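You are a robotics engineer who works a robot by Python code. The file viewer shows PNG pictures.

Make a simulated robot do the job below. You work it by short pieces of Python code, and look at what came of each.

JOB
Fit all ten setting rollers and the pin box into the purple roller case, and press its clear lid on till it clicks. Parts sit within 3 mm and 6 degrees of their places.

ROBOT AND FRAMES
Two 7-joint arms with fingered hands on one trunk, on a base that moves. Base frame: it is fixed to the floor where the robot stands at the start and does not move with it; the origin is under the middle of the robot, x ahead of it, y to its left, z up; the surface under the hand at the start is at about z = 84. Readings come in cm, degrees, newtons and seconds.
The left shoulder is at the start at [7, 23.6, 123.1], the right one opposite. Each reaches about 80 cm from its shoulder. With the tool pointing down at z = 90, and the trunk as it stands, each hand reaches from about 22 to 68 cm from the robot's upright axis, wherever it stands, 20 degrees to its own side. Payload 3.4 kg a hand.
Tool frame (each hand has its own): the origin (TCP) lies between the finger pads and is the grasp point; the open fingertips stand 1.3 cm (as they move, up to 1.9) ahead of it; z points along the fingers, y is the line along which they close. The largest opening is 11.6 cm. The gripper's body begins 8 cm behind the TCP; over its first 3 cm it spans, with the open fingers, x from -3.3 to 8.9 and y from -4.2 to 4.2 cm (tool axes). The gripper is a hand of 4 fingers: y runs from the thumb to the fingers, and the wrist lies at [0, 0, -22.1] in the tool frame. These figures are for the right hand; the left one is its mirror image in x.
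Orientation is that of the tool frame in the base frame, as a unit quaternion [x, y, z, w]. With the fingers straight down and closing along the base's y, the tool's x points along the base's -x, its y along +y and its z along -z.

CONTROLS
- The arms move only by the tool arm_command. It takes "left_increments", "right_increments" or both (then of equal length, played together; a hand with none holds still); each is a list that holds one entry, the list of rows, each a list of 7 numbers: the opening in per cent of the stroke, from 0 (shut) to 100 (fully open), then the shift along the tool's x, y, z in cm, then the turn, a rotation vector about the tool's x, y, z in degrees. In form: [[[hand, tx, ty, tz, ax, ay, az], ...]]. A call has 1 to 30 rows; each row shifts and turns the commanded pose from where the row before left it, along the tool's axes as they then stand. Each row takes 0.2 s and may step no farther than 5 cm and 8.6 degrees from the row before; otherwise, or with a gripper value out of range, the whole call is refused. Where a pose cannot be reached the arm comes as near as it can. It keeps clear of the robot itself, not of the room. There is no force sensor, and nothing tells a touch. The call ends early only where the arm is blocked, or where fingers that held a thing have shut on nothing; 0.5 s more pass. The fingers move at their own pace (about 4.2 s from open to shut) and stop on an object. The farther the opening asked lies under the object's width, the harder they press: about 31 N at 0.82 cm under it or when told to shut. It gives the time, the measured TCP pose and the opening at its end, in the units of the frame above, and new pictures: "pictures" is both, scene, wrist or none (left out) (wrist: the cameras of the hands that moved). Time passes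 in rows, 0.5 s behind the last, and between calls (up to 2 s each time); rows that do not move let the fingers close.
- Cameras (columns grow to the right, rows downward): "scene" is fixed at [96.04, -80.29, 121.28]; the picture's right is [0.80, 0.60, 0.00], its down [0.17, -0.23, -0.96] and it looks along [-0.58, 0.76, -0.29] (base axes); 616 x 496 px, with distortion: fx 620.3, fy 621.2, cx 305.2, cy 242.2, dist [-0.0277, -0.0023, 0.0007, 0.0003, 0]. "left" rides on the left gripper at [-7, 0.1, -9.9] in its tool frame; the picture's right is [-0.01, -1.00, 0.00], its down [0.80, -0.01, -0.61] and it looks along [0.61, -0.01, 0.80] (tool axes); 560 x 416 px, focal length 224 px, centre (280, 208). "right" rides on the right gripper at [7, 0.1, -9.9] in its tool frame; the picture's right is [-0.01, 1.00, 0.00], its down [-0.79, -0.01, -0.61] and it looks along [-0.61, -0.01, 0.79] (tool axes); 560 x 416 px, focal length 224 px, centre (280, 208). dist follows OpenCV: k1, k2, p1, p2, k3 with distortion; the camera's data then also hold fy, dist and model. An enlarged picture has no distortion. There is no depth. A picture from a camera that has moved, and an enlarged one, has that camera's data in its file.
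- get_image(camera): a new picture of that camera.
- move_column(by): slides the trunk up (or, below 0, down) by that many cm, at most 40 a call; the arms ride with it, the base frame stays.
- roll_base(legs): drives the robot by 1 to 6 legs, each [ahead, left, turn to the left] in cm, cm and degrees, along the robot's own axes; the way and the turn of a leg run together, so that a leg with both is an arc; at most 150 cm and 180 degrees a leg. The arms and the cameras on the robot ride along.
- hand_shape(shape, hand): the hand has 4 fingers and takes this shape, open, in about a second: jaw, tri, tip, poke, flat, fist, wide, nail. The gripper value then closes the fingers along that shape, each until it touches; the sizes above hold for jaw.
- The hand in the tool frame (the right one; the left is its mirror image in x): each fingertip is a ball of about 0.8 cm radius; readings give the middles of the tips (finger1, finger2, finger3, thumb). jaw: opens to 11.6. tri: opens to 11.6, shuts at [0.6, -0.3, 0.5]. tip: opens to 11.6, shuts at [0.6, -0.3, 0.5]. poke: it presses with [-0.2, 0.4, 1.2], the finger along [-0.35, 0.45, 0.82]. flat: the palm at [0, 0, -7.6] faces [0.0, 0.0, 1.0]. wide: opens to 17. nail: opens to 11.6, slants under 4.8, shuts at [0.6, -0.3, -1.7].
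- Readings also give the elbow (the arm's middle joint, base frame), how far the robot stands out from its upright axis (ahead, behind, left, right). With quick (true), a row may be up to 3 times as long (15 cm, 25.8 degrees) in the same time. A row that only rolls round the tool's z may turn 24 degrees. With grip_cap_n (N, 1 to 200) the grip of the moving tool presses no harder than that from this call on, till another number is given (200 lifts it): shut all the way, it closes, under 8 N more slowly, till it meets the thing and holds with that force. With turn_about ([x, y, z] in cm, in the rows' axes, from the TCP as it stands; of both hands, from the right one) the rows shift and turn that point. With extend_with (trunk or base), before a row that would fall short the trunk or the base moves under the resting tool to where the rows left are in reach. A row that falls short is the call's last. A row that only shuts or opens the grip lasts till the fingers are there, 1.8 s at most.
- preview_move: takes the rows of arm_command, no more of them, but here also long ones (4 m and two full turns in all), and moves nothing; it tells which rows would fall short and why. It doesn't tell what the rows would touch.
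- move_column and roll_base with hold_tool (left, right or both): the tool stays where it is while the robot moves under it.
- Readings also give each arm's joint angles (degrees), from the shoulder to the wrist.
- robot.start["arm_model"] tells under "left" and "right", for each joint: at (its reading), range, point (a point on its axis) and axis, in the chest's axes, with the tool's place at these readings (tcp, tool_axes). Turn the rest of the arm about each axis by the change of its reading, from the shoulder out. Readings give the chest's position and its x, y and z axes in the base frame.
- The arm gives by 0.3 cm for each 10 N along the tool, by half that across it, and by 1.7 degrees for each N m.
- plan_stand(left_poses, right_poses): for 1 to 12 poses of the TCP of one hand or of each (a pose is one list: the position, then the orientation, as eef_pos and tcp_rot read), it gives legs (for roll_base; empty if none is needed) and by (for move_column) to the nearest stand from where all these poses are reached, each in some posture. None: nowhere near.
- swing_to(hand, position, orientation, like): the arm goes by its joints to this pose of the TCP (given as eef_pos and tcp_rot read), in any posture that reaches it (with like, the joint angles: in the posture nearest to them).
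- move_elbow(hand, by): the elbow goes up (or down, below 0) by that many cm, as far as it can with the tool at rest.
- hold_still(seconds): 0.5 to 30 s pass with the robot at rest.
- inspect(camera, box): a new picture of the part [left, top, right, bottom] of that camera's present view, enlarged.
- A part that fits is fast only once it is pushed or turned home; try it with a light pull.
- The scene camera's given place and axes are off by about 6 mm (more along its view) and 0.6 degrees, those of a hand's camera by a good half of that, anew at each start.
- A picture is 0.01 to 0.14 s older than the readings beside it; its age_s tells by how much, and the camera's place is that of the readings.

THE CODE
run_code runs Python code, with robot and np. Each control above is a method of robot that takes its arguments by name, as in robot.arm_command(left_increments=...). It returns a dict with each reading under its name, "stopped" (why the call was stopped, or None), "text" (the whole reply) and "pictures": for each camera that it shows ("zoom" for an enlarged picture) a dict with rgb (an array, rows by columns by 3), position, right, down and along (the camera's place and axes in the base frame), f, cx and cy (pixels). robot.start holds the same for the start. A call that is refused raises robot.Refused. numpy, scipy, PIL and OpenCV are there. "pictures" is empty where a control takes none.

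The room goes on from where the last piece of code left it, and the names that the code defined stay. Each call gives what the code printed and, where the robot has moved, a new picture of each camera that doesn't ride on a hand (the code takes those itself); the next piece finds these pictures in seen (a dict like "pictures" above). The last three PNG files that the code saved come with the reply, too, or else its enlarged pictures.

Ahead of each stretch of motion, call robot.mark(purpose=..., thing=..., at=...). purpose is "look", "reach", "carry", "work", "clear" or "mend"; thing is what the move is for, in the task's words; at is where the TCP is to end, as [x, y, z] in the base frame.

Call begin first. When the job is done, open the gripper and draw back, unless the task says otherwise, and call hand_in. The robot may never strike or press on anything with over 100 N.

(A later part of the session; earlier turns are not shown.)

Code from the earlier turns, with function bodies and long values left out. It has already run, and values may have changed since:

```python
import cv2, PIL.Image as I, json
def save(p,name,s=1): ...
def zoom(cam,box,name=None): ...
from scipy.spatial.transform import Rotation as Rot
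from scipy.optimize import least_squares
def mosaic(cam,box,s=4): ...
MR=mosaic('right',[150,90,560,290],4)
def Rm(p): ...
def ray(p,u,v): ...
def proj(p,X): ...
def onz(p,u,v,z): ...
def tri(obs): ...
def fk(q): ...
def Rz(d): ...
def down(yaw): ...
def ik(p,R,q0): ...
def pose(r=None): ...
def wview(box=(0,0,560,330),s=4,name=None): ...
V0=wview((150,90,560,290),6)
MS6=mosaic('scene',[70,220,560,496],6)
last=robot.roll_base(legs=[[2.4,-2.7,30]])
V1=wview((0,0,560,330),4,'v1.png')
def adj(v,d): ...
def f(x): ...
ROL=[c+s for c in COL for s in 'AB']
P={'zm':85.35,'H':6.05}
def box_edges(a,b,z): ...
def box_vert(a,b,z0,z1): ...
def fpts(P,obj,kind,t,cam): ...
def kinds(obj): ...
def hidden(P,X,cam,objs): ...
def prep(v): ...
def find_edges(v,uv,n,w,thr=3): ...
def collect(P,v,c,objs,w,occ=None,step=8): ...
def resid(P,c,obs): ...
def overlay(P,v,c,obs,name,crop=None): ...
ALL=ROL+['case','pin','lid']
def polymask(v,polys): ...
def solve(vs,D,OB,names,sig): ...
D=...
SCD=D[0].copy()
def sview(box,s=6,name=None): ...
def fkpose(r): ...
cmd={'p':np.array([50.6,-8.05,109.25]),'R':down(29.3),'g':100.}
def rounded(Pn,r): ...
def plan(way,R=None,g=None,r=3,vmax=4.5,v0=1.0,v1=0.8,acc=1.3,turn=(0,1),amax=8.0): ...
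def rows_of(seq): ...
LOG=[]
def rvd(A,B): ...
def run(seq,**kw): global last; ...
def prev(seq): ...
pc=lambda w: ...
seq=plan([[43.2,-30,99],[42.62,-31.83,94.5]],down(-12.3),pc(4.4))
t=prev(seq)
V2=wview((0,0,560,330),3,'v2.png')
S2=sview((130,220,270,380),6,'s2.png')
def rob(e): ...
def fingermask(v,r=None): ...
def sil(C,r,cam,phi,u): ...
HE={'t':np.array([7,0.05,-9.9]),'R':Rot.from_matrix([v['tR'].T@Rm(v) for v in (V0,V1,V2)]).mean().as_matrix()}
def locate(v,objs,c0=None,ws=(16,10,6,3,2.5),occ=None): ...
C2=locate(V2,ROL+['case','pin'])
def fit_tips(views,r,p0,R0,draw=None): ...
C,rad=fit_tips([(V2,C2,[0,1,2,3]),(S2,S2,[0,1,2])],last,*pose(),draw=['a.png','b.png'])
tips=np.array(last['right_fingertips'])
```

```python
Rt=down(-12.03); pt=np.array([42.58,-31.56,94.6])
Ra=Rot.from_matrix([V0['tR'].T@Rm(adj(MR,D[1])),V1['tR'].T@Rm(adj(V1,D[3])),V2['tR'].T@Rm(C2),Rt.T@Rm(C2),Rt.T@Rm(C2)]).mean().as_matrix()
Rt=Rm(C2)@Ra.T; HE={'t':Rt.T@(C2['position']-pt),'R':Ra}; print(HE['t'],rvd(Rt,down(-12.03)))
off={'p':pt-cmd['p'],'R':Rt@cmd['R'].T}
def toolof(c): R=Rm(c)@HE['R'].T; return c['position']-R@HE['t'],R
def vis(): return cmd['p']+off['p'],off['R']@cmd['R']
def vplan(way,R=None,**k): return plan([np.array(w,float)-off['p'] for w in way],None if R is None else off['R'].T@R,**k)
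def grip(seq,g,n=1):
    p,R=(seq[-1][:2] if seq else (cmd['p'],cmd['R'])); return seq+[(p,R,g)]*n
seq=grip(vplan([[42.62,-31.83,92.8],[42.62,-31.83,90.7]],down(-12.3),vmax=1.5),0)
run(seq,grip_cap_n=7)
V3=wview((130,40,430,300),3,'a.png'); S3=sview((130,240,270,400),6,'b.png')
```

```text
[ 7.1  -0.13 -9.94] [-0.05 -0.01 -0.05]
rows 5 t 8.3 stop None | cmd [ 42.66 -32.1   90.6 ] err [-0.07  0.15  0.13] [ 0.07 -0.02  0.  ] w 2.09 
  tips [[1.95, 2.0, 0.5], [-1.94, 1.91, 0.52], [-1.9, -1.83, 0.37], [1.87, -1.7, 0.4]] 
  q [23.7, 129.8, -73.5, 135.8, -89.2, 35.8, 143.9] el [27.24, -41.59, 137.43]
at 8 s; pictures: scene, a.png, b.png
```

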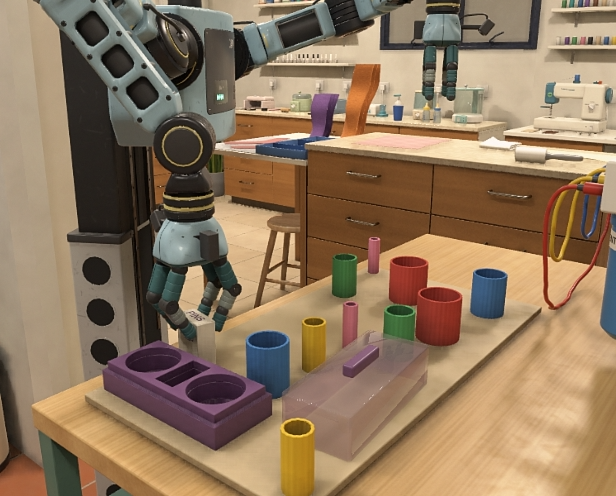

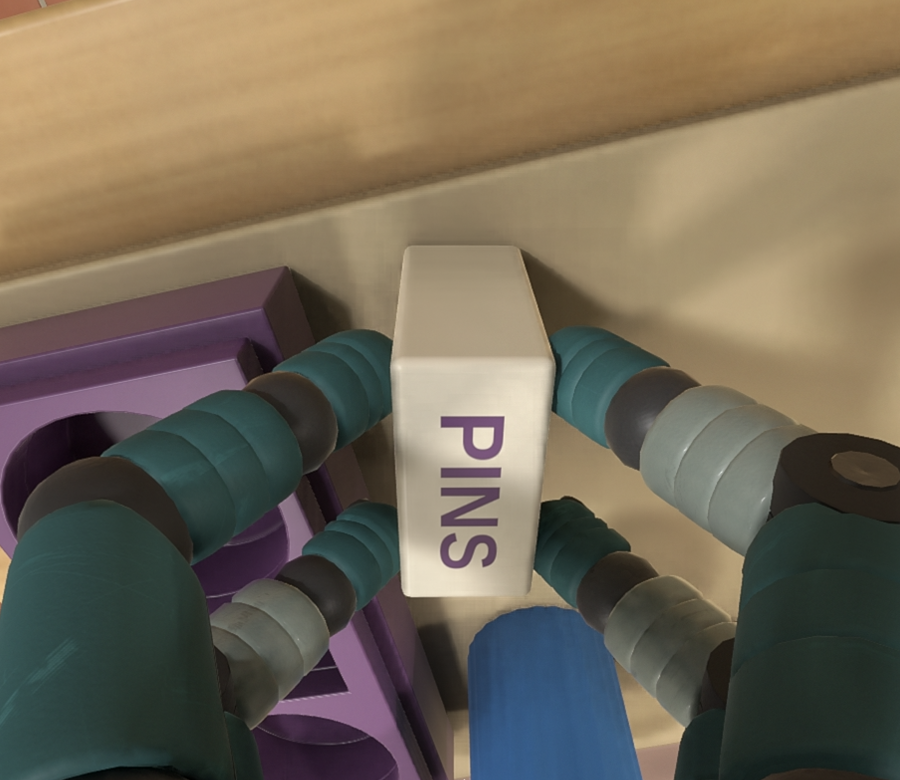

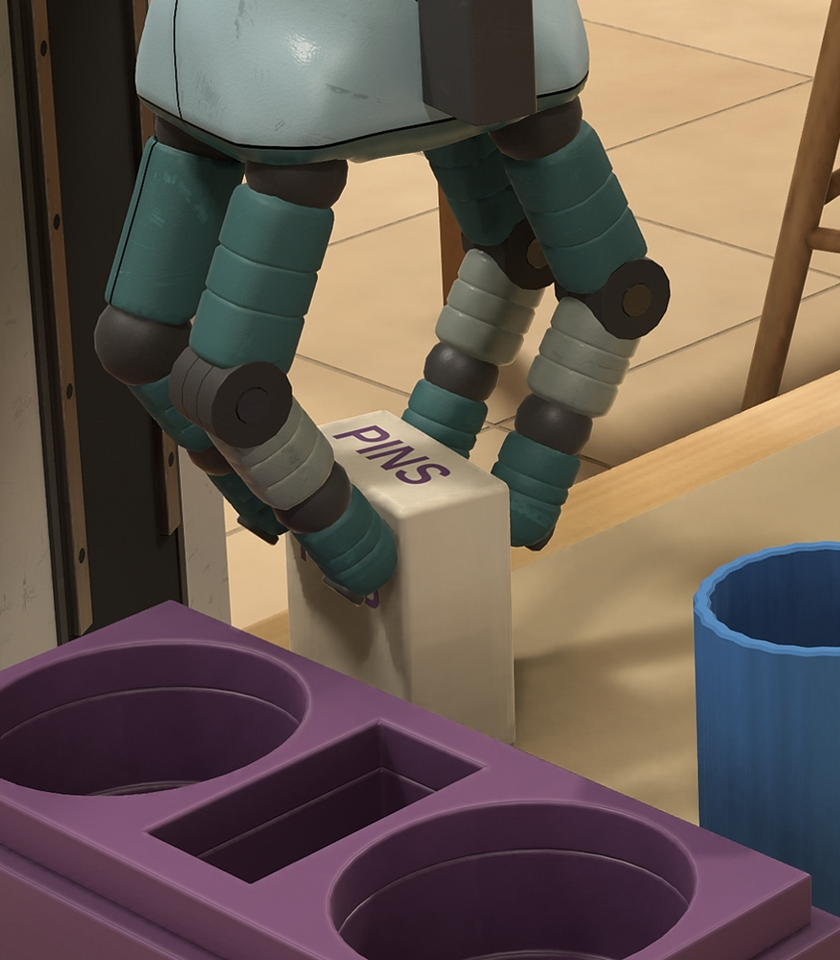

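```python
cx,cy,cyaw=P['case.x'],P['case.y'],P['case.yaw']
seq=vplan([[42.62,-31.83,96.5],[cx,cy,96.2],[cx,cy,95.0]],down(cyaw+90),r=[3,2],turn=(.1,.95))
t=prev(seq); print(len(seq),t)
if t.startswith('every'):
    robot.mark(purpose='carry',thing='pin box',at=[cx,cy,91.0]); run(seq)
    V4=wview((0,0,560,330),3,'a.png'); S4=sview((90,280,290,460),6,'b.png')
```

```text
16 every row is in reach
right fingertips at the last pose, as now bent (base frame): [[46.7, -41.7, 94.5], [46.9, -37.9, 94.5], [50.6, -38.0, 94.6], [50.4, -41.8, 94.6]]
rows 16 t 12.0 stop None | cmd [ 48.93 -39.88  94.9 ] err [-0.09  0.14  0.12] [-0.29  0.24 -0.04] w 2.1 
  tips [[1.95, 2.0, 0.5], [-1.94, 1.91, 0.52], [-1.9, -1.83, 0.37], [1.87, -1.7, 0.4]] 
  q [41.6, 128.2, -77.3, 116.8, -74.4, 54.0, 18.1] el [23.88, -43.86, 134.36]
at 12 s; pictures: scene, a.png, b.png
```

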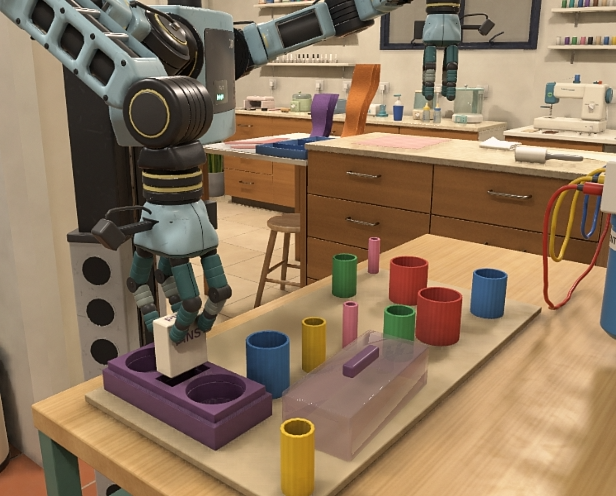

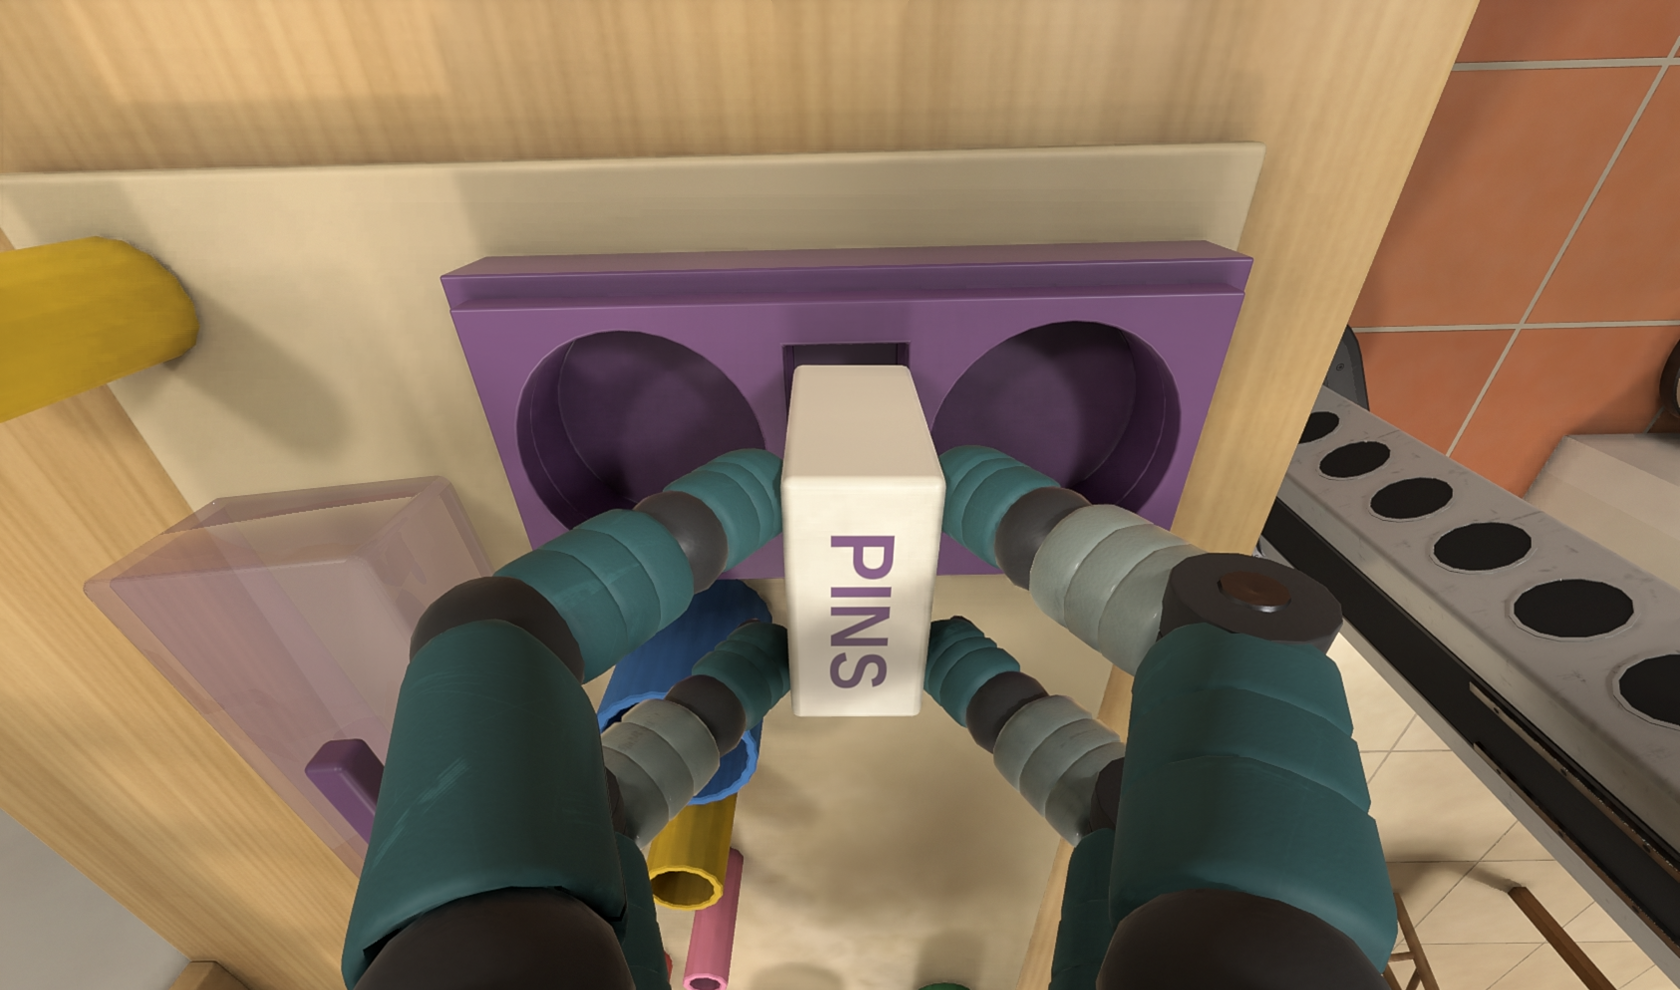

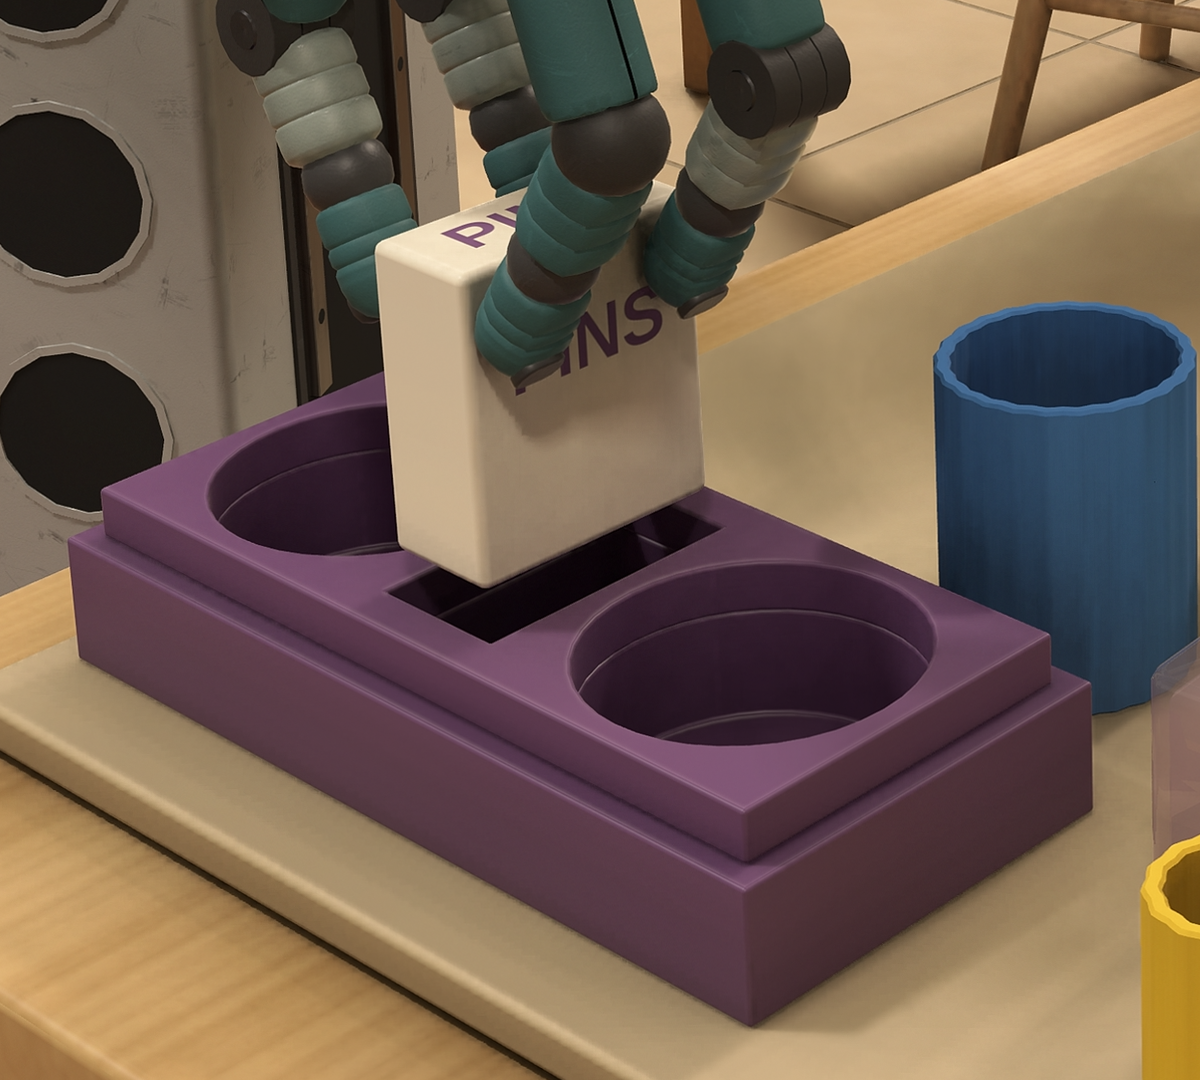

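```python
def oframe(P,o):
    return np.array([P[o+'.x'],P[o+'.y'],P['zm']+P.get(o+'.z',0)]),Rot.from_rotvec(np.radians([P.get(o+'.rx',0),P.get(o+'.ry',0),0])).as_matrix()@Rz(P.get(o+'.yaw',0))
def fpts(P,obj,kind,t,cam):
    t=np.asarray(t); o,R=oframe(P,obj)
    if obj in ROL:
        c=obj[:-1]
        if kind in('to','ti','bo'):
            r=P[c+('.ri' if kind=='ti' else '.ro')]; z=0 if kind=='bo' else P['H']
            return o+np.stack([r*np.cos(2*np.pi*t),r*np.sin(2*np.pi*t),z+0*t],1)@R.T
        d=((cam-o)@R)[:2]; r=P[c+'.rs']; a=np.arctan2(d[1],d[0])+(1 if kind=='s0' else -1)*np.arccos(min(1,r/np.linalg.norm(d)))
        return o+np.stack([r*np.cos(a)+0*t,r*np.sin(a)+0*t,P['H']*t],1)@R.T
    g=lambda n:P[obj+'.'+n]; k,i=kind[:-1],int(kind[-1])
    if k in('well','floor'):
        X=np.stack([(2*i-1)*g('wo')+g('wr')*np.cos(2*np.pi*t),g('wr')*np.sin(2*np.pi*t),g('h' if k=='well' else 'fl')+0*t],1)
    else:
        if k=='top': e=box_edges(g('a'),g('b'),g('h'))
        elif k=='sh': e=box_edges(g('A'),g('B'),g('hs'))
        elif k=='bot': e=box_edges(g('A'),g('B'),0) if obj=='case' else box_edges(g('a'),g('b'),0)
        elif k=='slot': e=box_edges(g('sa'),g('sb'),g('h'))
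        elif k=='v': e=box_vert(g('A'),g('B'),0,g('hs')) if obj=='case' else box_vert(g('a'),g('b'),0,g('h'))
        elif k=='ht': e=box_edges(g('ha'),g('hb'),g('hh'))
        elif k=='hb': e=box_edges(g('ha'),g('hb'),g('h0'))
        elif k=='hv': e=box_vert(g('ha'),g('hb'),g('h0'),g('hh'))
        a,b=map(np.array,e[i]); X=a+np.outer(t,b-a)
    return o+X@R.T
def kinds(obj):
    if obj in ROL: return ['to','ti','bo','s0','s1']
    if obj=='case': return ['well0','well1']+[k+str(i) for k in('top','sh','bot','slot','v') for i in range(4)]
    return [k+str(i) for k in(('top','bot','v') if obj=='pin' else ('top','bot','v','ht','hb','hv')) for i in range(4)]
def hidden(P,X,cam,objs):
    s=np.r_[np.arange(.15,3,.1),np.arange(3,30,.3)]; d=cam-X; L=np.linalg.norm(d,axis=1,keepdims=True); d=d/L
    Q=X[:,None]+d[:,None]*np.minimum(s[None],L)[...,None]; h=np.zeros(len(X),bool); e=.03
    for o in objs:
        p,R=oframe(P,o); q=(Q-p)@R; z=q[...,2]; ax,ay=np.abs(q[...,0]),np.abs(q[...,1])
        if o in ROL: m=(np.hypot(ax,ay)<P[o[:-1]+'.ro']-e)&(z<P['H']-e)
        else:
            m=(ax<P[o+'.a']-e)&(ay<P[o+'.b']-e)&(z<P[o+'.h']-e)
            if o=='case': m|=(ax<P[o+'.A']-e)&(ay<P[o+'.B']-e)&(z<P[o+'.hs']-e)
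            if o=='lid' and 'lid.ha' in P: m|=(ax<P[o+'.ha']-e)&(ay<P[o+'.hb']-e)&(z<P[o+'.hh']-e)
        h|=(m&(z>e)).any(1)
    return h
def camof(v,p,R):
    c=dict(v); c['position']=p+R@HE['t']; c['right'],c['down'],c['along']=(R@HE['R']).T; return c
def relocate(v,objs,ws=(12,7,4,2.5),update=True):
    fingermask(v); c=locate(v,objs,camof(v,*vis()),ws,ALL); p,R=toolof(c); p0,R0=vis()
    print('located',c['fit'],'tcp',p,'vs expected',p-p0,rvd(R,R0))
    if update: off['p']=p-cmd['p']; off['R']=R@cmd['R'].T
    return c
def fit_obj(objs,views,dofs=('x','y','z','rx','ry'),ws=(10,6,3,2.5),extra=(),prior=1.0):
    nm=[o+'.'+d for o in objs for d in dofs]+list(extra)
    for w in ws:
        OB=[(c,collect(P,c,c,objs,w,ALL,step=5)) for c in views]; OB=[(c,ob) for c,ob in OB if ob]; x0=np.array([P.get(n,0.) for n in nm])
        def f(x):
            Q=dict(P); Q.update(zip(nm,x)); return np.concatenate([rob(resid(Q,c,ob)/max(1,w/4)) for c,ob in OB]+[(x-x0)*prior])
        s=least_squares(f,x0,max_nfev=15); P.update(zip(nm,s.x))
    print({n:round(float(P[n]),2) for n in nm},[(len(e),round(float(np.median(np.abs(e))),2)) for e in [resid(P,c,ob) for c,ob in OB]]); return OB
P.update({'pin.x':cx,'pin.y':cy,'pin.z':4.3,'pin.yaw':cyaw+90})
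C4=relocate(V4,['case']+ROL)
OB=fit_obj(['pin'],[C4,S4],('x','y','z','rx','ry','yaw'),ws=(14,10,6,3,3))
print('slot',cx,cy,cyaw+90)
overlay(P,C4,C4,OB[0][1]+C4['ob'],'a.png',(400,200,1300,760)); overlay(P,S4,S4,OB[1][1]+collect(P,S4,S4,['case'],3,ALL),'b.png')
for fl in (.2,.3,.4,.5,.6):
    P['case.fl']=fl; a=proj(S4,fpts(P,'case','floor1',np.linspace(0,1,400),None)); b=proj(C4,fpts(P,'case','floor1',np.linspace(0,1,400),None)); print(fl,a[:,1].min(),b[:,0].min())
print(S4['rgb'][700:730,750:760].mean((1,2)).round(), V4['rgb'][392:402,550:570].mean((0,2)).round())
```

```text
located (739, 0.54) tcp [ 48.85 -39.58  95.12] vs expected [-0.04  0.03  0.12] [ 0.01  0.14 -0.38]
{'pin.x': 48.7, 'pin.y': -39.5, 'pin.z': 4.27, 'pin.rx': 0.69, 'pin.ry': -0.19, 'pin.yaw': 90.26} [(133, 0.91), (282, 0.91)]
slot 48.89264242075922 -39.60887614563607 88.4733014732678
0.2 724.7123751280175 560.1462642674138
0.3 719.898661060784 558.9990123573923
0.4 715.081000367476 557.842255050815
0.5 710.259388192516 556.6758737227904
0.6 705.4338196723562 555.4997477663034
[32. 32. 32. 32. 31. 31. 31. 32. 31. 31. 39. 63. 76. 57. 49. 61. 63. 52. 41. 36. 36. 37. 38. 37. 37. 37. 37. 36. 37. 38.] [40. 39. 39. 39. 39. 39. 40. 41. 52. 51. 48. 45. 45. 45. 45. 45. 45. 45. 46. 46.]
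at 12 s; pictures: a.png, b.png
```

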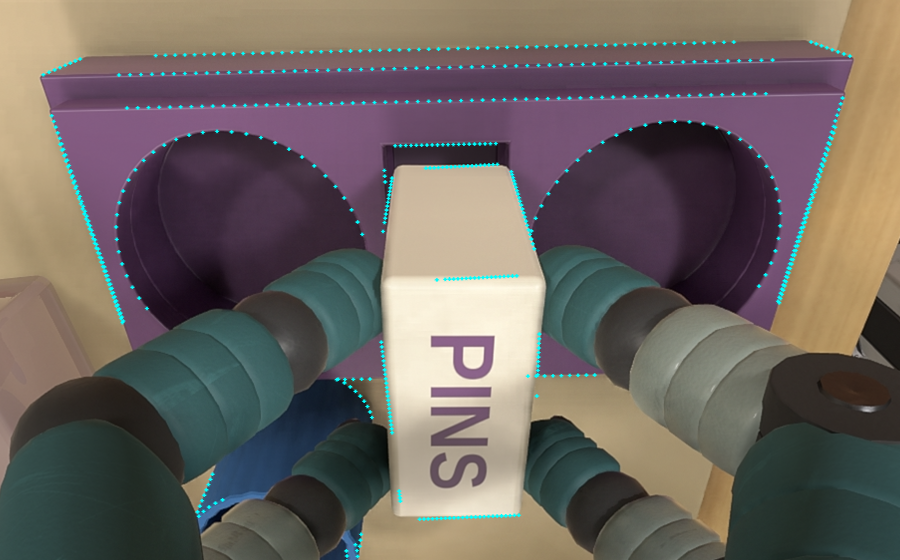

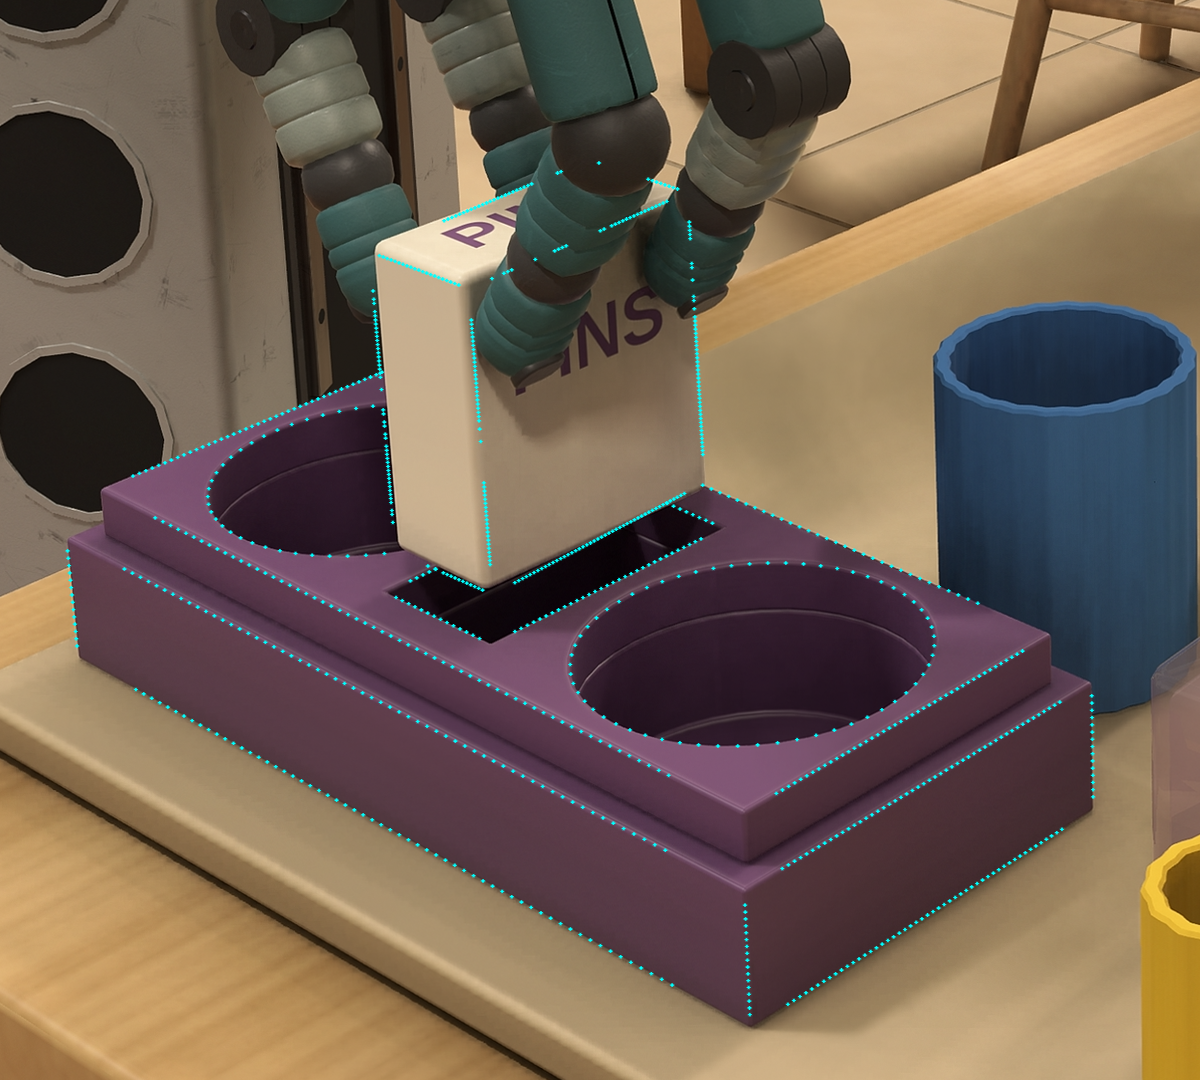

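```python
P['case.fl']=.4
P.update({'pin.x':48.76,'pin.y':-39.52,'pin.z':4.35,'pin.yaw':cyaw+90.5,'pin.rx':0,'pin.ry':0,'pin.a':2.52,'pin.b':1.24,'pin.h':5.75})
C4n={k:x for k,x in C4.items() if k!='mask'}
OB=fit_obj(['pin'],[C4n,S4],('x','y','z','rx','ry','yaw'),ws=(6,4,3,3),extra=['pin.a','pin.b','pin.h'])
overlay(P,C4,C4,OB[0][1]+C4['ob'],'a.png',(600,280,1100,760)); overlay(P,S4,S4,OB[1][1],'b.png',(300,120,800,700))
```

```text
{'pin.x': 48.84, 'pin.y': -39.59, 'pin.z': 4.35, 'pin.rx': -0.02, 'pin.ry': -0.91, 'pin.yaw': 86.79, 'pin.a': 2.48, 'pin.b': 1.27, 'pin.h': 5.83} [(178, 0.27), (289, 0.35)]
at 12 s; pictures: a.png, b.png
```

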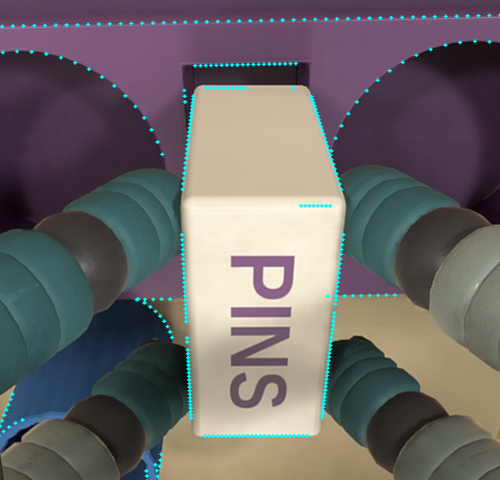

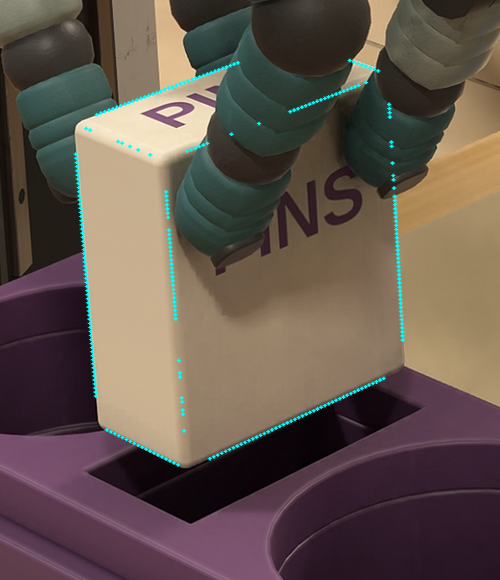

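```python
def tool_for(o,x,y,z,yaw=None):
    po,Ro=oframe(P,o); Rt=Rz(P.get(o+'.yaw',0) if yaw is None else yaw); dR=Rt@Ro.T; p,R=vis()
    return np.array([x,y,P['zm']+z])+dR@(p-po),dR@R
def insert_seq(o,x,y,z1,z2,yaw=None,v=1.0):
    pa,R=tool_for(o,x,y,z1,yaw); pb,_=tool_for(o,x,y,z2,yaw); Rc=off['R'].T@R; L=z1-z2
    n=int(np.ceil(L/v))+1; w=np.ones(n); w[0]=.6; w[-1]=.35; w[-2]=min(w[-2],.8); s=np.cumsum(w)/w.sum()
    return [(pa-off['p'],Rc,cmd['g'])]+[(pa+(pb-pa)*u-off['p'],Rc,cmd['g']) for u in s]
seq=insert_seq('pin',cx,cy,4.05,.42,cyaw+90)
run(seq)
P.update({'pin.x':cx,'pin.y':cy,'pin.z':.42,'pin.yaw':cyaw+90,'pin.rx':0,'pin.ry':0})
V5=wview((0,0,560,330),3,'a.png'); S5=sview((90,280,290,460),6,'b.png')
C5=relocate(V5,['case']+ROL); nomask=lambda c:{k:x for k,x in c.items() if k!='mask'}
OB=fit_obj(['pin'],[nomask(C5),S5],('x','y','z','rx','ry','yaw'),ws=(6,4,3,3))
```

```text
rows 6 t 13.5 stop None | cmd [ 49.07 -39.9   90.97] err [-0.07  0.02  0.22] [-0.11  0.13 -0.1 ] w 2.1 
  tips [[1.95, 2.0, 0.5], [-1.89, 1.93, 0.44], [-1.9, -1.83, 0.37], [1.96, -1.79, 0.51]] 
  q [41.0, 122.5, -81.1, 113.6, -77.5, 50.6, 17.9] el [26.08, -44.34, 132.45]
located (523, 0.35) tcp [ 49.07 -39.65  91.35] vs expected [ 0.08 -0.05  0.16] [0.32 0.01 0.08]
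{'pin.x': 48.96, 'pin.y': -39.6, 'pin.z': 0.55, 'pin.rx': 0.52, 'pin.ry': 0.42, 'pin.yaw': 88.5} [(150, 0.38), (164, 0.61)]
at 13 s; pictures: scene, a.png, b.png
```

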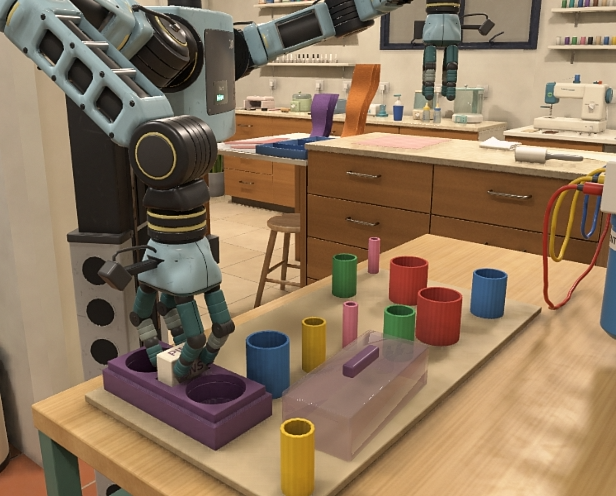

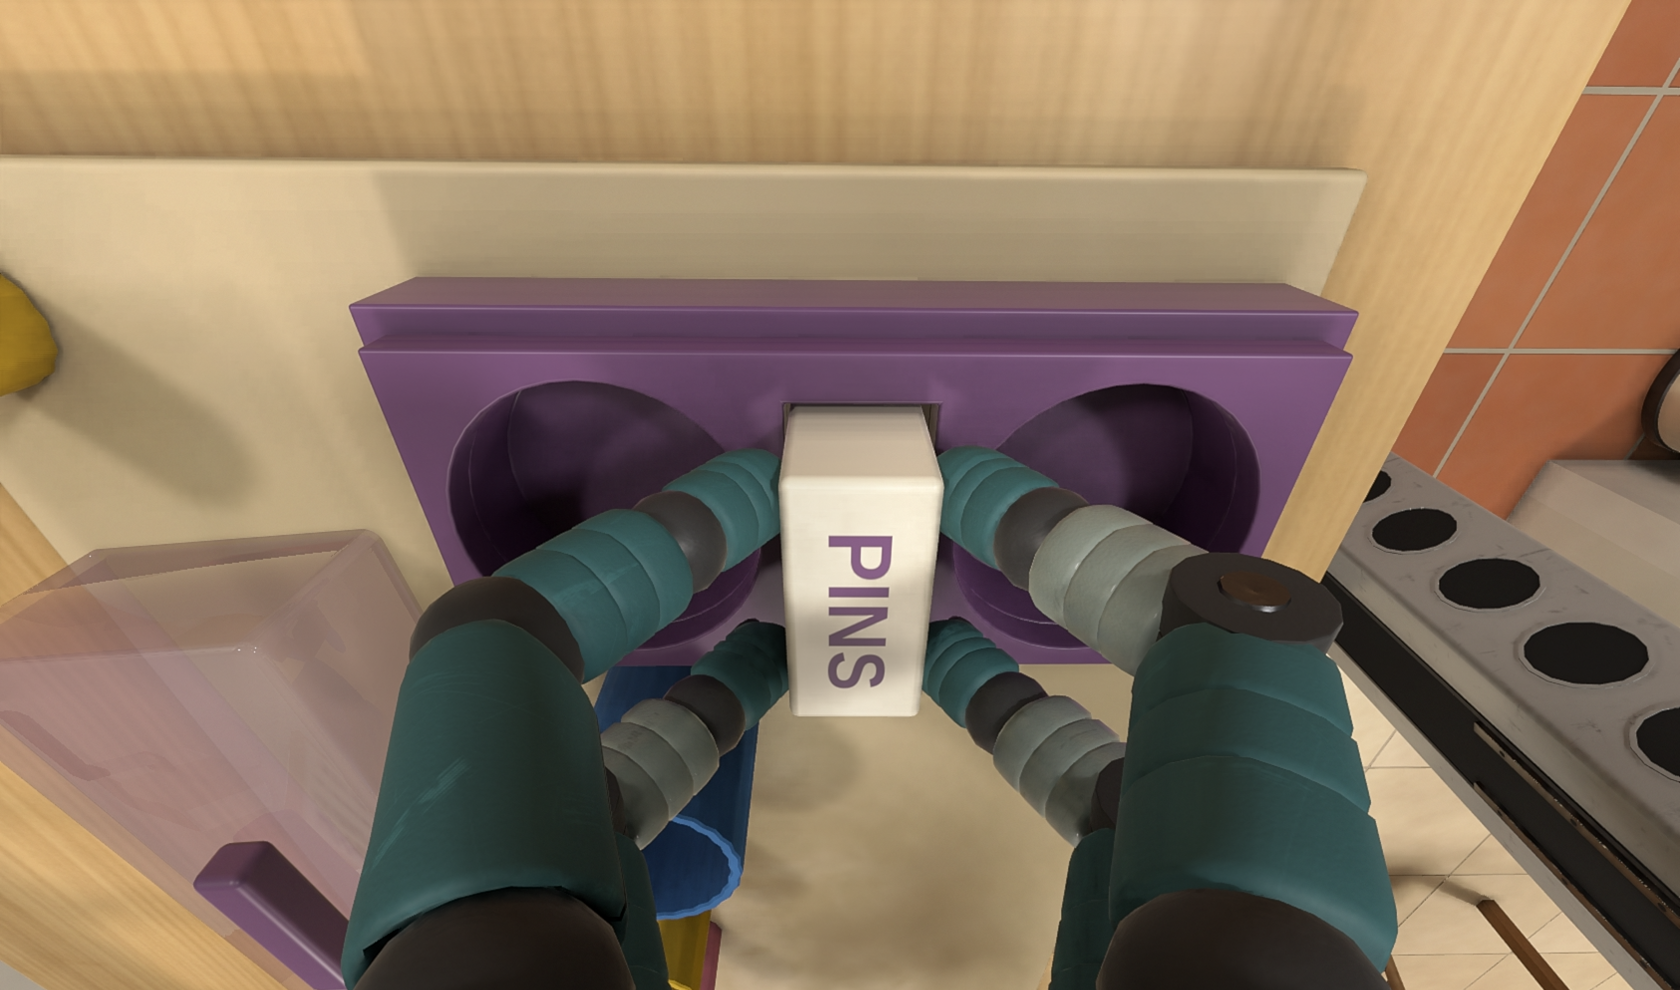

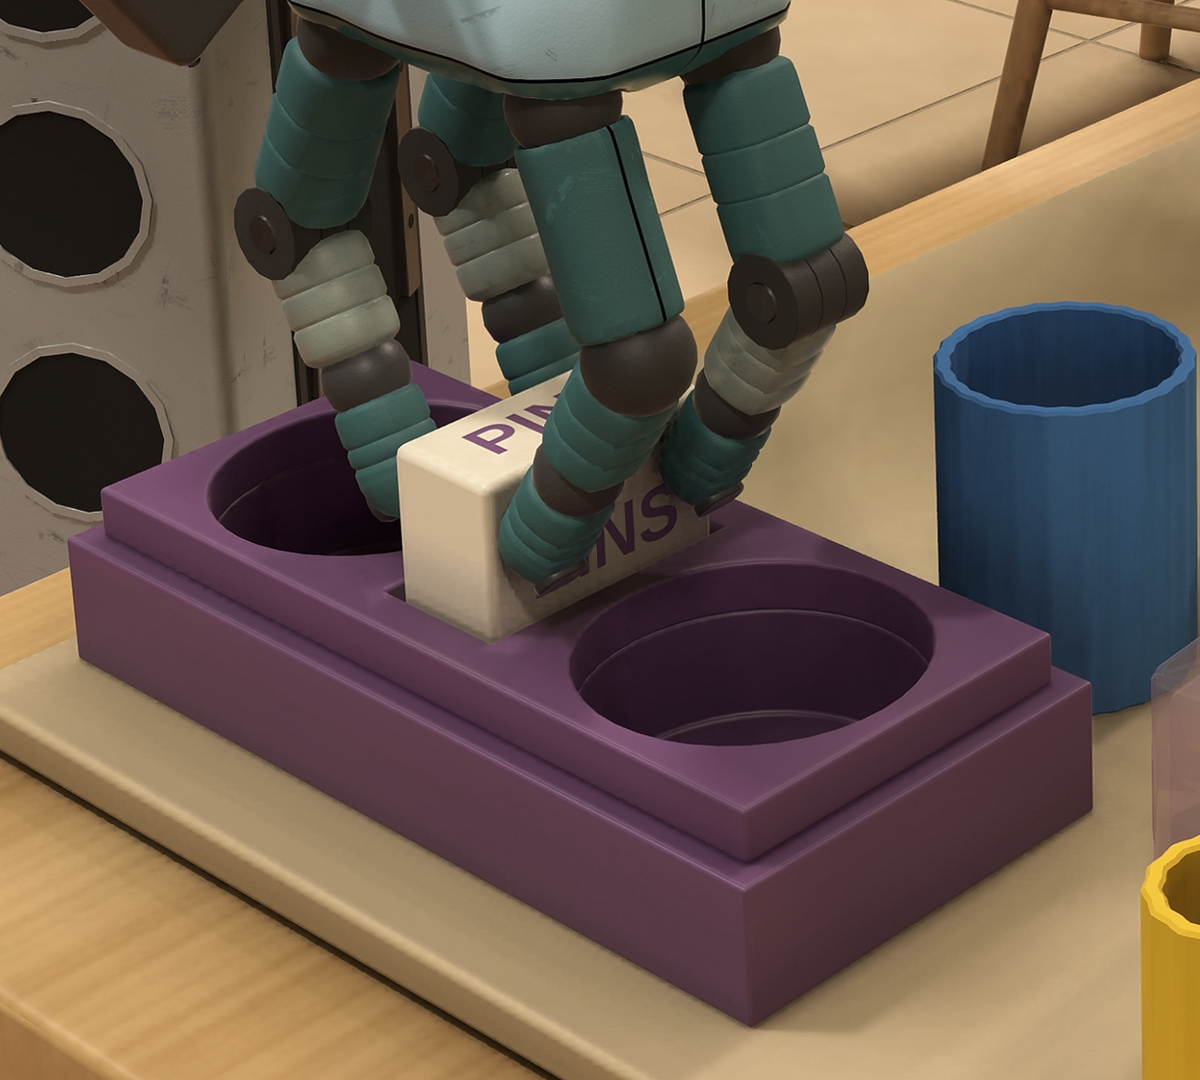

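```python
p2,R2=toolof(C2)
def ontoolx(c,uv,x,p,R):
    o,d=ray(c,*uv); o=R.T@(o-p); d=R.T@d; return o+d*(x-o[0])/d[0]
print(ontoolx(C2,(1308,601),3.0,p2,R2),ontoolx(S2,(659,227),-3.0,p2,R2),ontoolx(S2,(232,329),-3.0,p2,R2),ontoolx(S2,(115,270),1.85,p2,R2))
print('dist joint',ontoolx(S2,(590,355),-1.85,p2,R2),ontoolx(S2,(275,440),-1.85,p2,R2),'base',ontoolx(S2,(300,100),-1.85,p2,R2),ontoolx(S2,(538,52),-1.85,p2,R2))
```

```text
[ 3.    4.62 -4.32] [-3.    4.69 -4.11] [-3.   -4.99 -4.1 ] [ 1.85 -4.91 -4.01]
dist joint [-1.85  3.68 -1.27] [-1.85 -3.62 -1.21] base [-1.85 -2.67 -7.88] [-1.85  2.69 -7.9 ]
at 13 s; pictures: none, as the robot has not moved
```

```python
def spheres(tips):
    out=[]
    for tip,(bx,by) in zip(tips,[(1.85,1),(-1.85,1),(-1.85,-1),(1.85,-1)]):
        tip=np.array(tip,float); base=np.array([bx,by*2.68,-7.9]); d=tip-base; L=np.linalg.norm(d); o=np.cross(d/L,[1,0,0])*by; o/=np.linalg.norm(o)
        a=(4.3**2-5.02**2+L*L)/(2*L); kn=base+d/L*a+o*np.sqrt(max(0,4.3**2-a*a))
        for A_,B_,r0,r1 in[(tip,kn,.82,1.05),(kn,base,1.15,1.15)]:
            out+=[(A_+(B_-A_)*s,r0+(r1-r0)*s) for s in np.linspace(0,1,14)]
    return out
def fingermask(v,r=None):
    r=r or last; m=np.zeros(v['rgb'].shape[:2],np.uint8); p,R=vis(); c=camof(v,p,R) if v['cam']=='right' else v
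    for C,rad in spheres(r['right_fingertips']):
        Q=sil(p+R@C,rad+.08,c['position'],np.linspace(0,2*np.pi,24),np.array([0.01,0,1.]))
        if (((Q-c['position'])@Rm(c))[:,2]>.5).all(): cv2.fillPoly(m,[proj(c,Q).astype(np.int32)],1)
    v['mask']=m>0
def tips_at(w): y=w/2+.8; return [[1.87,y,.5],[-1.87,y,.5],[-1.87,-y,.5],[1.87,-y,.5]]
def clearance(p,R,w,skip=()):
    S=spheres(tips_at(w)); C=np.array([p+R@c for c,_ in S]); rad=np.array([r for _,r in S]); res={}
    for o in ALL:
        if o in skip: continue
        po,Ro=oframe(P,o); q=(C-po)@Ro
        if o in ROL: d=np.hypot(np.maximum(np.hypot(q[:,0],q[:,1])-P[o[:-1]+'.rs'],0),np.maximum(q[:,2]-P['H'],0))
        else:
            d=np.linalg.norm(np.maximum(np.abs(q)-[P[o+'.a'],P[o+'.b'],P[o+'.h']],0),axis=1)
            if o=='lid': d=np.minimum(d,np.linalg.norm(np.maximum(np.abs(q)-[3.1,.7,6.1],0),axis=1))
        res[o]=round(float((d-rad).min()),2)
    return sorted(res.items(),key=lambda a:a[1])[:4]
ZG=P['zm']+P['H']-.9
def grasp_pose(o,yaw,tx):
    R=down(yaw); return np.array([P[o+'.x'],P[o+'.y'],ZG])-R@[tx,0,0],R
def wells():
    po,Ro=oframe(P,'case'); return [po+Ro@[s*P['case.wo'],0,0] for s in(-1,1)]
W1,W2=wells(); print(W1,W2)
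for yaw in (0,10,20): print(yaw,clearance(*grasp_pose('pinkB',yaw,-1.85),3.6))
print('W1',clearance(np.r_[W1[:2],ZG+.5]-down(cyaw)@[-1.85,0,0],down(cyaw),4.5))
pg,Rg=grasp_pose('pinkB',10,-1.85); p0,_=vis()
s1=grip([],pc(3.7))
s2=vplan([p0+[0,0,5],pg+[0,0,5.5],pg+[0,0,3]],Rg,pc(3.7),r=[2.5,2.5],turn=(.1,.95))
t=prev(s1+s2); print(t)
if t.startswith('every'):
    robot.mark(purpose='clear',thing='pin box',at=list(map(float,p0))); run(s1)
    S6=sview((120,320,240,420),6,'b.png')
    fit_obj(['pin'],[nomask(camof(wview((130,40,430,300),3,'a.png'),*vis())),S6],('x','y','z','rx','ry','yaw'),ws=(6,4,3,3))
```

```text
[ 43.73 -39.47  85.45] [ 54.05 -39.75  85.45]
0 [('pinkB', 0.79), ('yellowB', 1.56), ('greenB', 3.3), ('lid', 3.56)]
10 [('pinkB', 0.79), ('yellowB', 1.72), ('lid', 3.08), ('greenB', 3.75)]
20 [('pinkB', 0.79), ('yellowB', 1.1), ('lid', 2.61), ('greenB', 4.02)]
W1 [('case', 0.94), ('pin', 3.2), ('blueB', 7.88), ('yellowB', 13.3)]
Traceback (most recent call last):
  File "code20", line 38, in <module>
    s2=vplan([p0+[0,0,5],pg+[0,0,5.5],pg+[0,0,3]],Rg,pc(3.7),r=[2.5,2.5],turn=(.1,.95))
TypeError: vplan() takes from 1 to 2 positional arguments but 3 were given
at 13 s; pictures: none, as the robot has not moved
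```

```python
def vplan(way,R=None,g=None,**k): return plan([np.array(w,float)-off['p'] for w in way],None if R is None else off['R'].T@R,g,**k)
robot.mark(purpose='clear',thing='pin box',at=list(map(float,p0))); run(s1)
S6=sview((120,320,240,420),6,'b.png'); V6=wview((0,0,560,330),3,'a.png'); C6=relocate(V6,['case']+ROL); fingermask(S6)
OB=fit_obj(['pin'],[C6,S6],('x','y','z','rx','ry','yaw'),ws=(6,4,3,3))
```

```text
rows 1 t 14.4 stop None | cmd [ 49.07 -39.9   90.97] err [-0.08  0.02  0.17] [-0.11  0.13 -0.1 ] w 3.62 
  tips [[1.94, 2.66, 0.4], [-1.85, 2.66, 0.53], [-1.89, -2.57, 0.54], [1.92, -2.77, 0.43]] 
  q [40.9, 122.5, -81.2, 113.6, -77.6, 50.6, 18.0] el [26.08, -44.34, 132.45]
located (543, 0.33) tcp [ 49.07 -39.65  91.29] vs expected [-0.    0.   -0.06] [ 0.01 -0.02  0.02]
{'pin.x': 48.97, 'pin.y': -39.6, 'pin.z': 0.55, 'pin.rx': 0.54, 'pin.ry': 0.08, 'pin.yaw': 88.53} [(165, 0.28), (83, 0.41)]
at 14 s; pictures: scene, b.png, a.png
```

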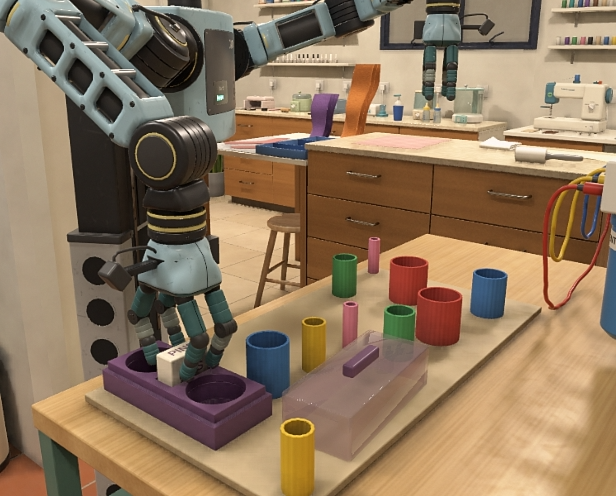

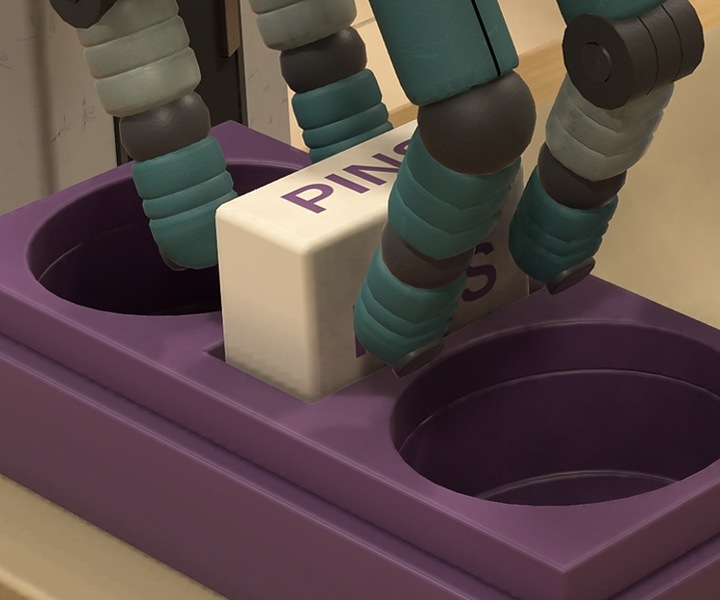

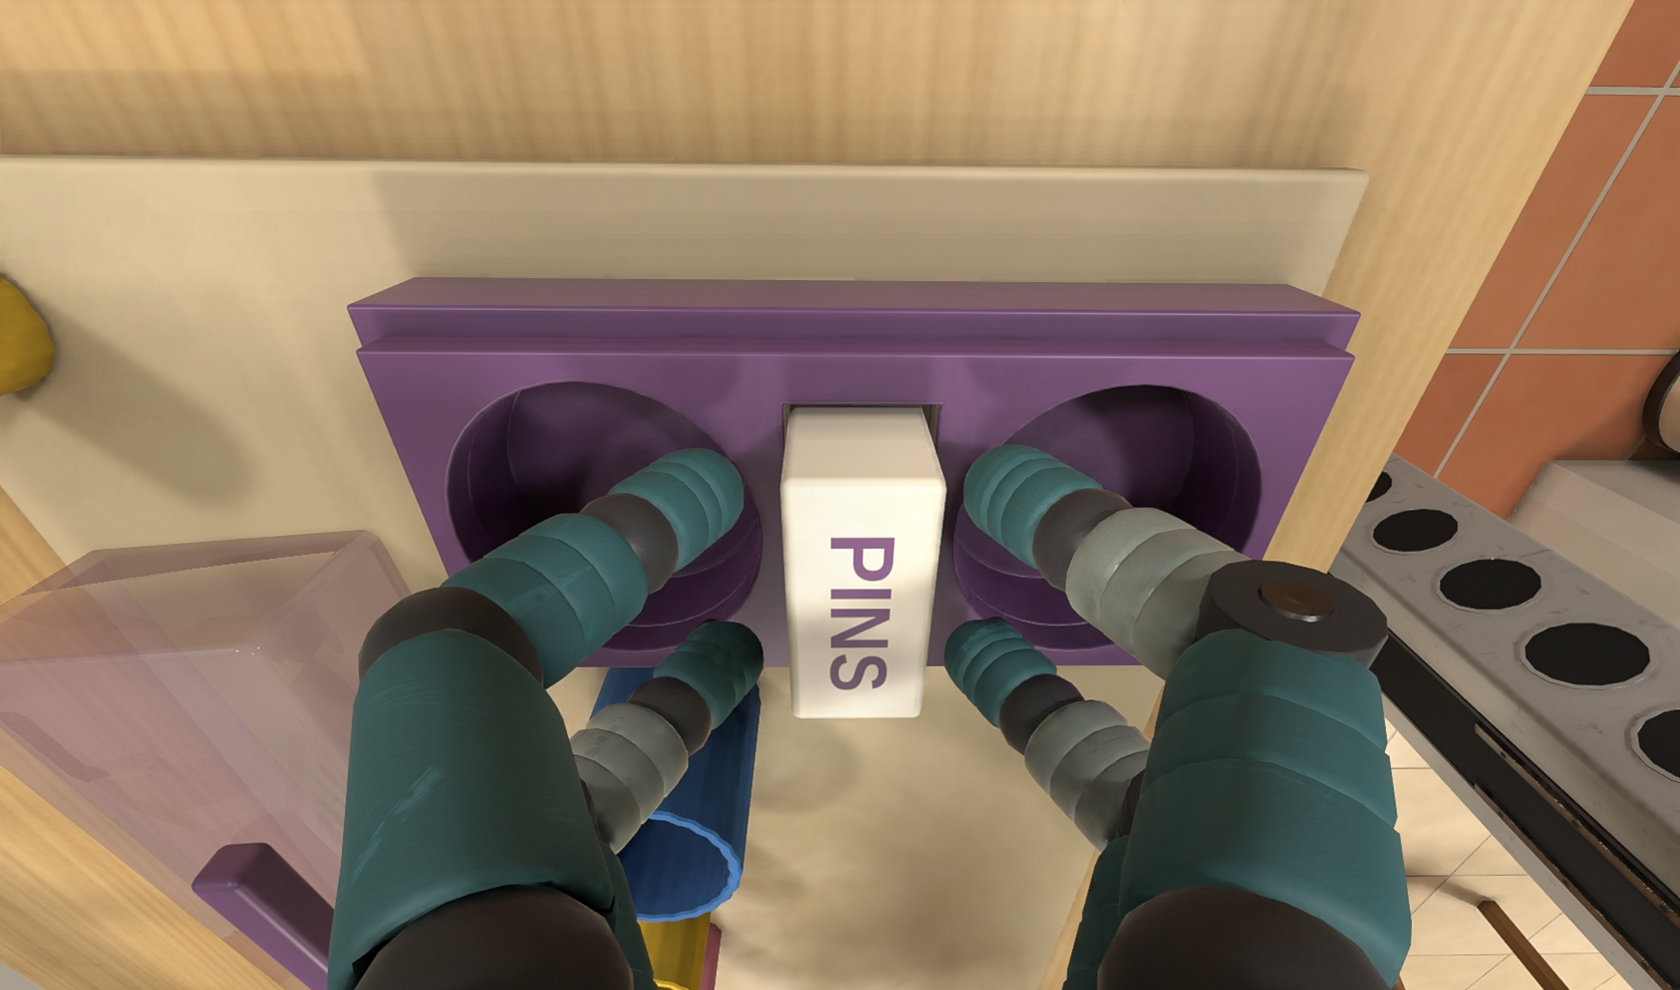

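```python
P['case.fl']=.5; off['p'][2]=.22; off['p'][0]=-.04
p0,_=vis()
s2=vplan([p0+[0,0,5.5],pg+[0,0,6],pg+[0,0,3]],Rg,pc(3.7),r=[2.5,2.5],turn=(.11,.95))
t=prev(s2); print(t)
if t.startswith('every'):
    robot.mark(purpose='reach',thing='pink setting roller',at=list(map(float,pg))); run(s2)
    V7=wview((0,0,560,330),3,'a.png'); S7=sview((280,220,420,360),6,'b.png'); C7=relocate(V7,['case']+ROL)
    OB=fit_obj(['pinkB'],[C7,S7],('x','y'),ws=(6,3,3))
    C,rad=fit_tips([(V7,C7,[0,1,2,3]),(S7,S7,[0,1,2,3])],last,*vis()); print((C-vis()[0])@vis()[1])
```

```text
every row is in reach
right fingertips at the last pose, as now bent (base frame): [[51.6, -15.3, 93.1], [55.3, -14.6, 93.1], [56.3, -19.8, 93.1], [52.5, -20.6, 93.1]]
rows 15 t 18.0 stop None | cmd [ 54.15 -17.67  93.51] err [-0.08  0.01  0.07] [0.27 0.35 0.15] w 3.69 
  tips [[1.94, 2.66, 0.4], [-1.85, 2.66, 0.53], [-1.89, -2.57, 0.54], [1.92, -2.77, 0.43]] 
  q [27.4, 90.4, -41.5, 119.9, -96.8, 77.6, 139.4] el [36.42, -41.54, 122.35]
located (911, 0.41) tcp [ 54.04 -17.56  93.73] vs expected [-0.07 -0.14  0.  ] [-0.07  0.18  0.27]
{'pinkB.x': 55.93, 'pinkB.y': -17.09} [(147, 0.56), (164, 0.25)]
[[ 1.85  2.69  0.5 ]
 [-1.84  2.67  0.48]
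 [-1.82 -2.64  0.5 ]
 [ 1.87 -2.67  0.5 ]]
at 18 s; pictures: scene, a.png, b.png
```

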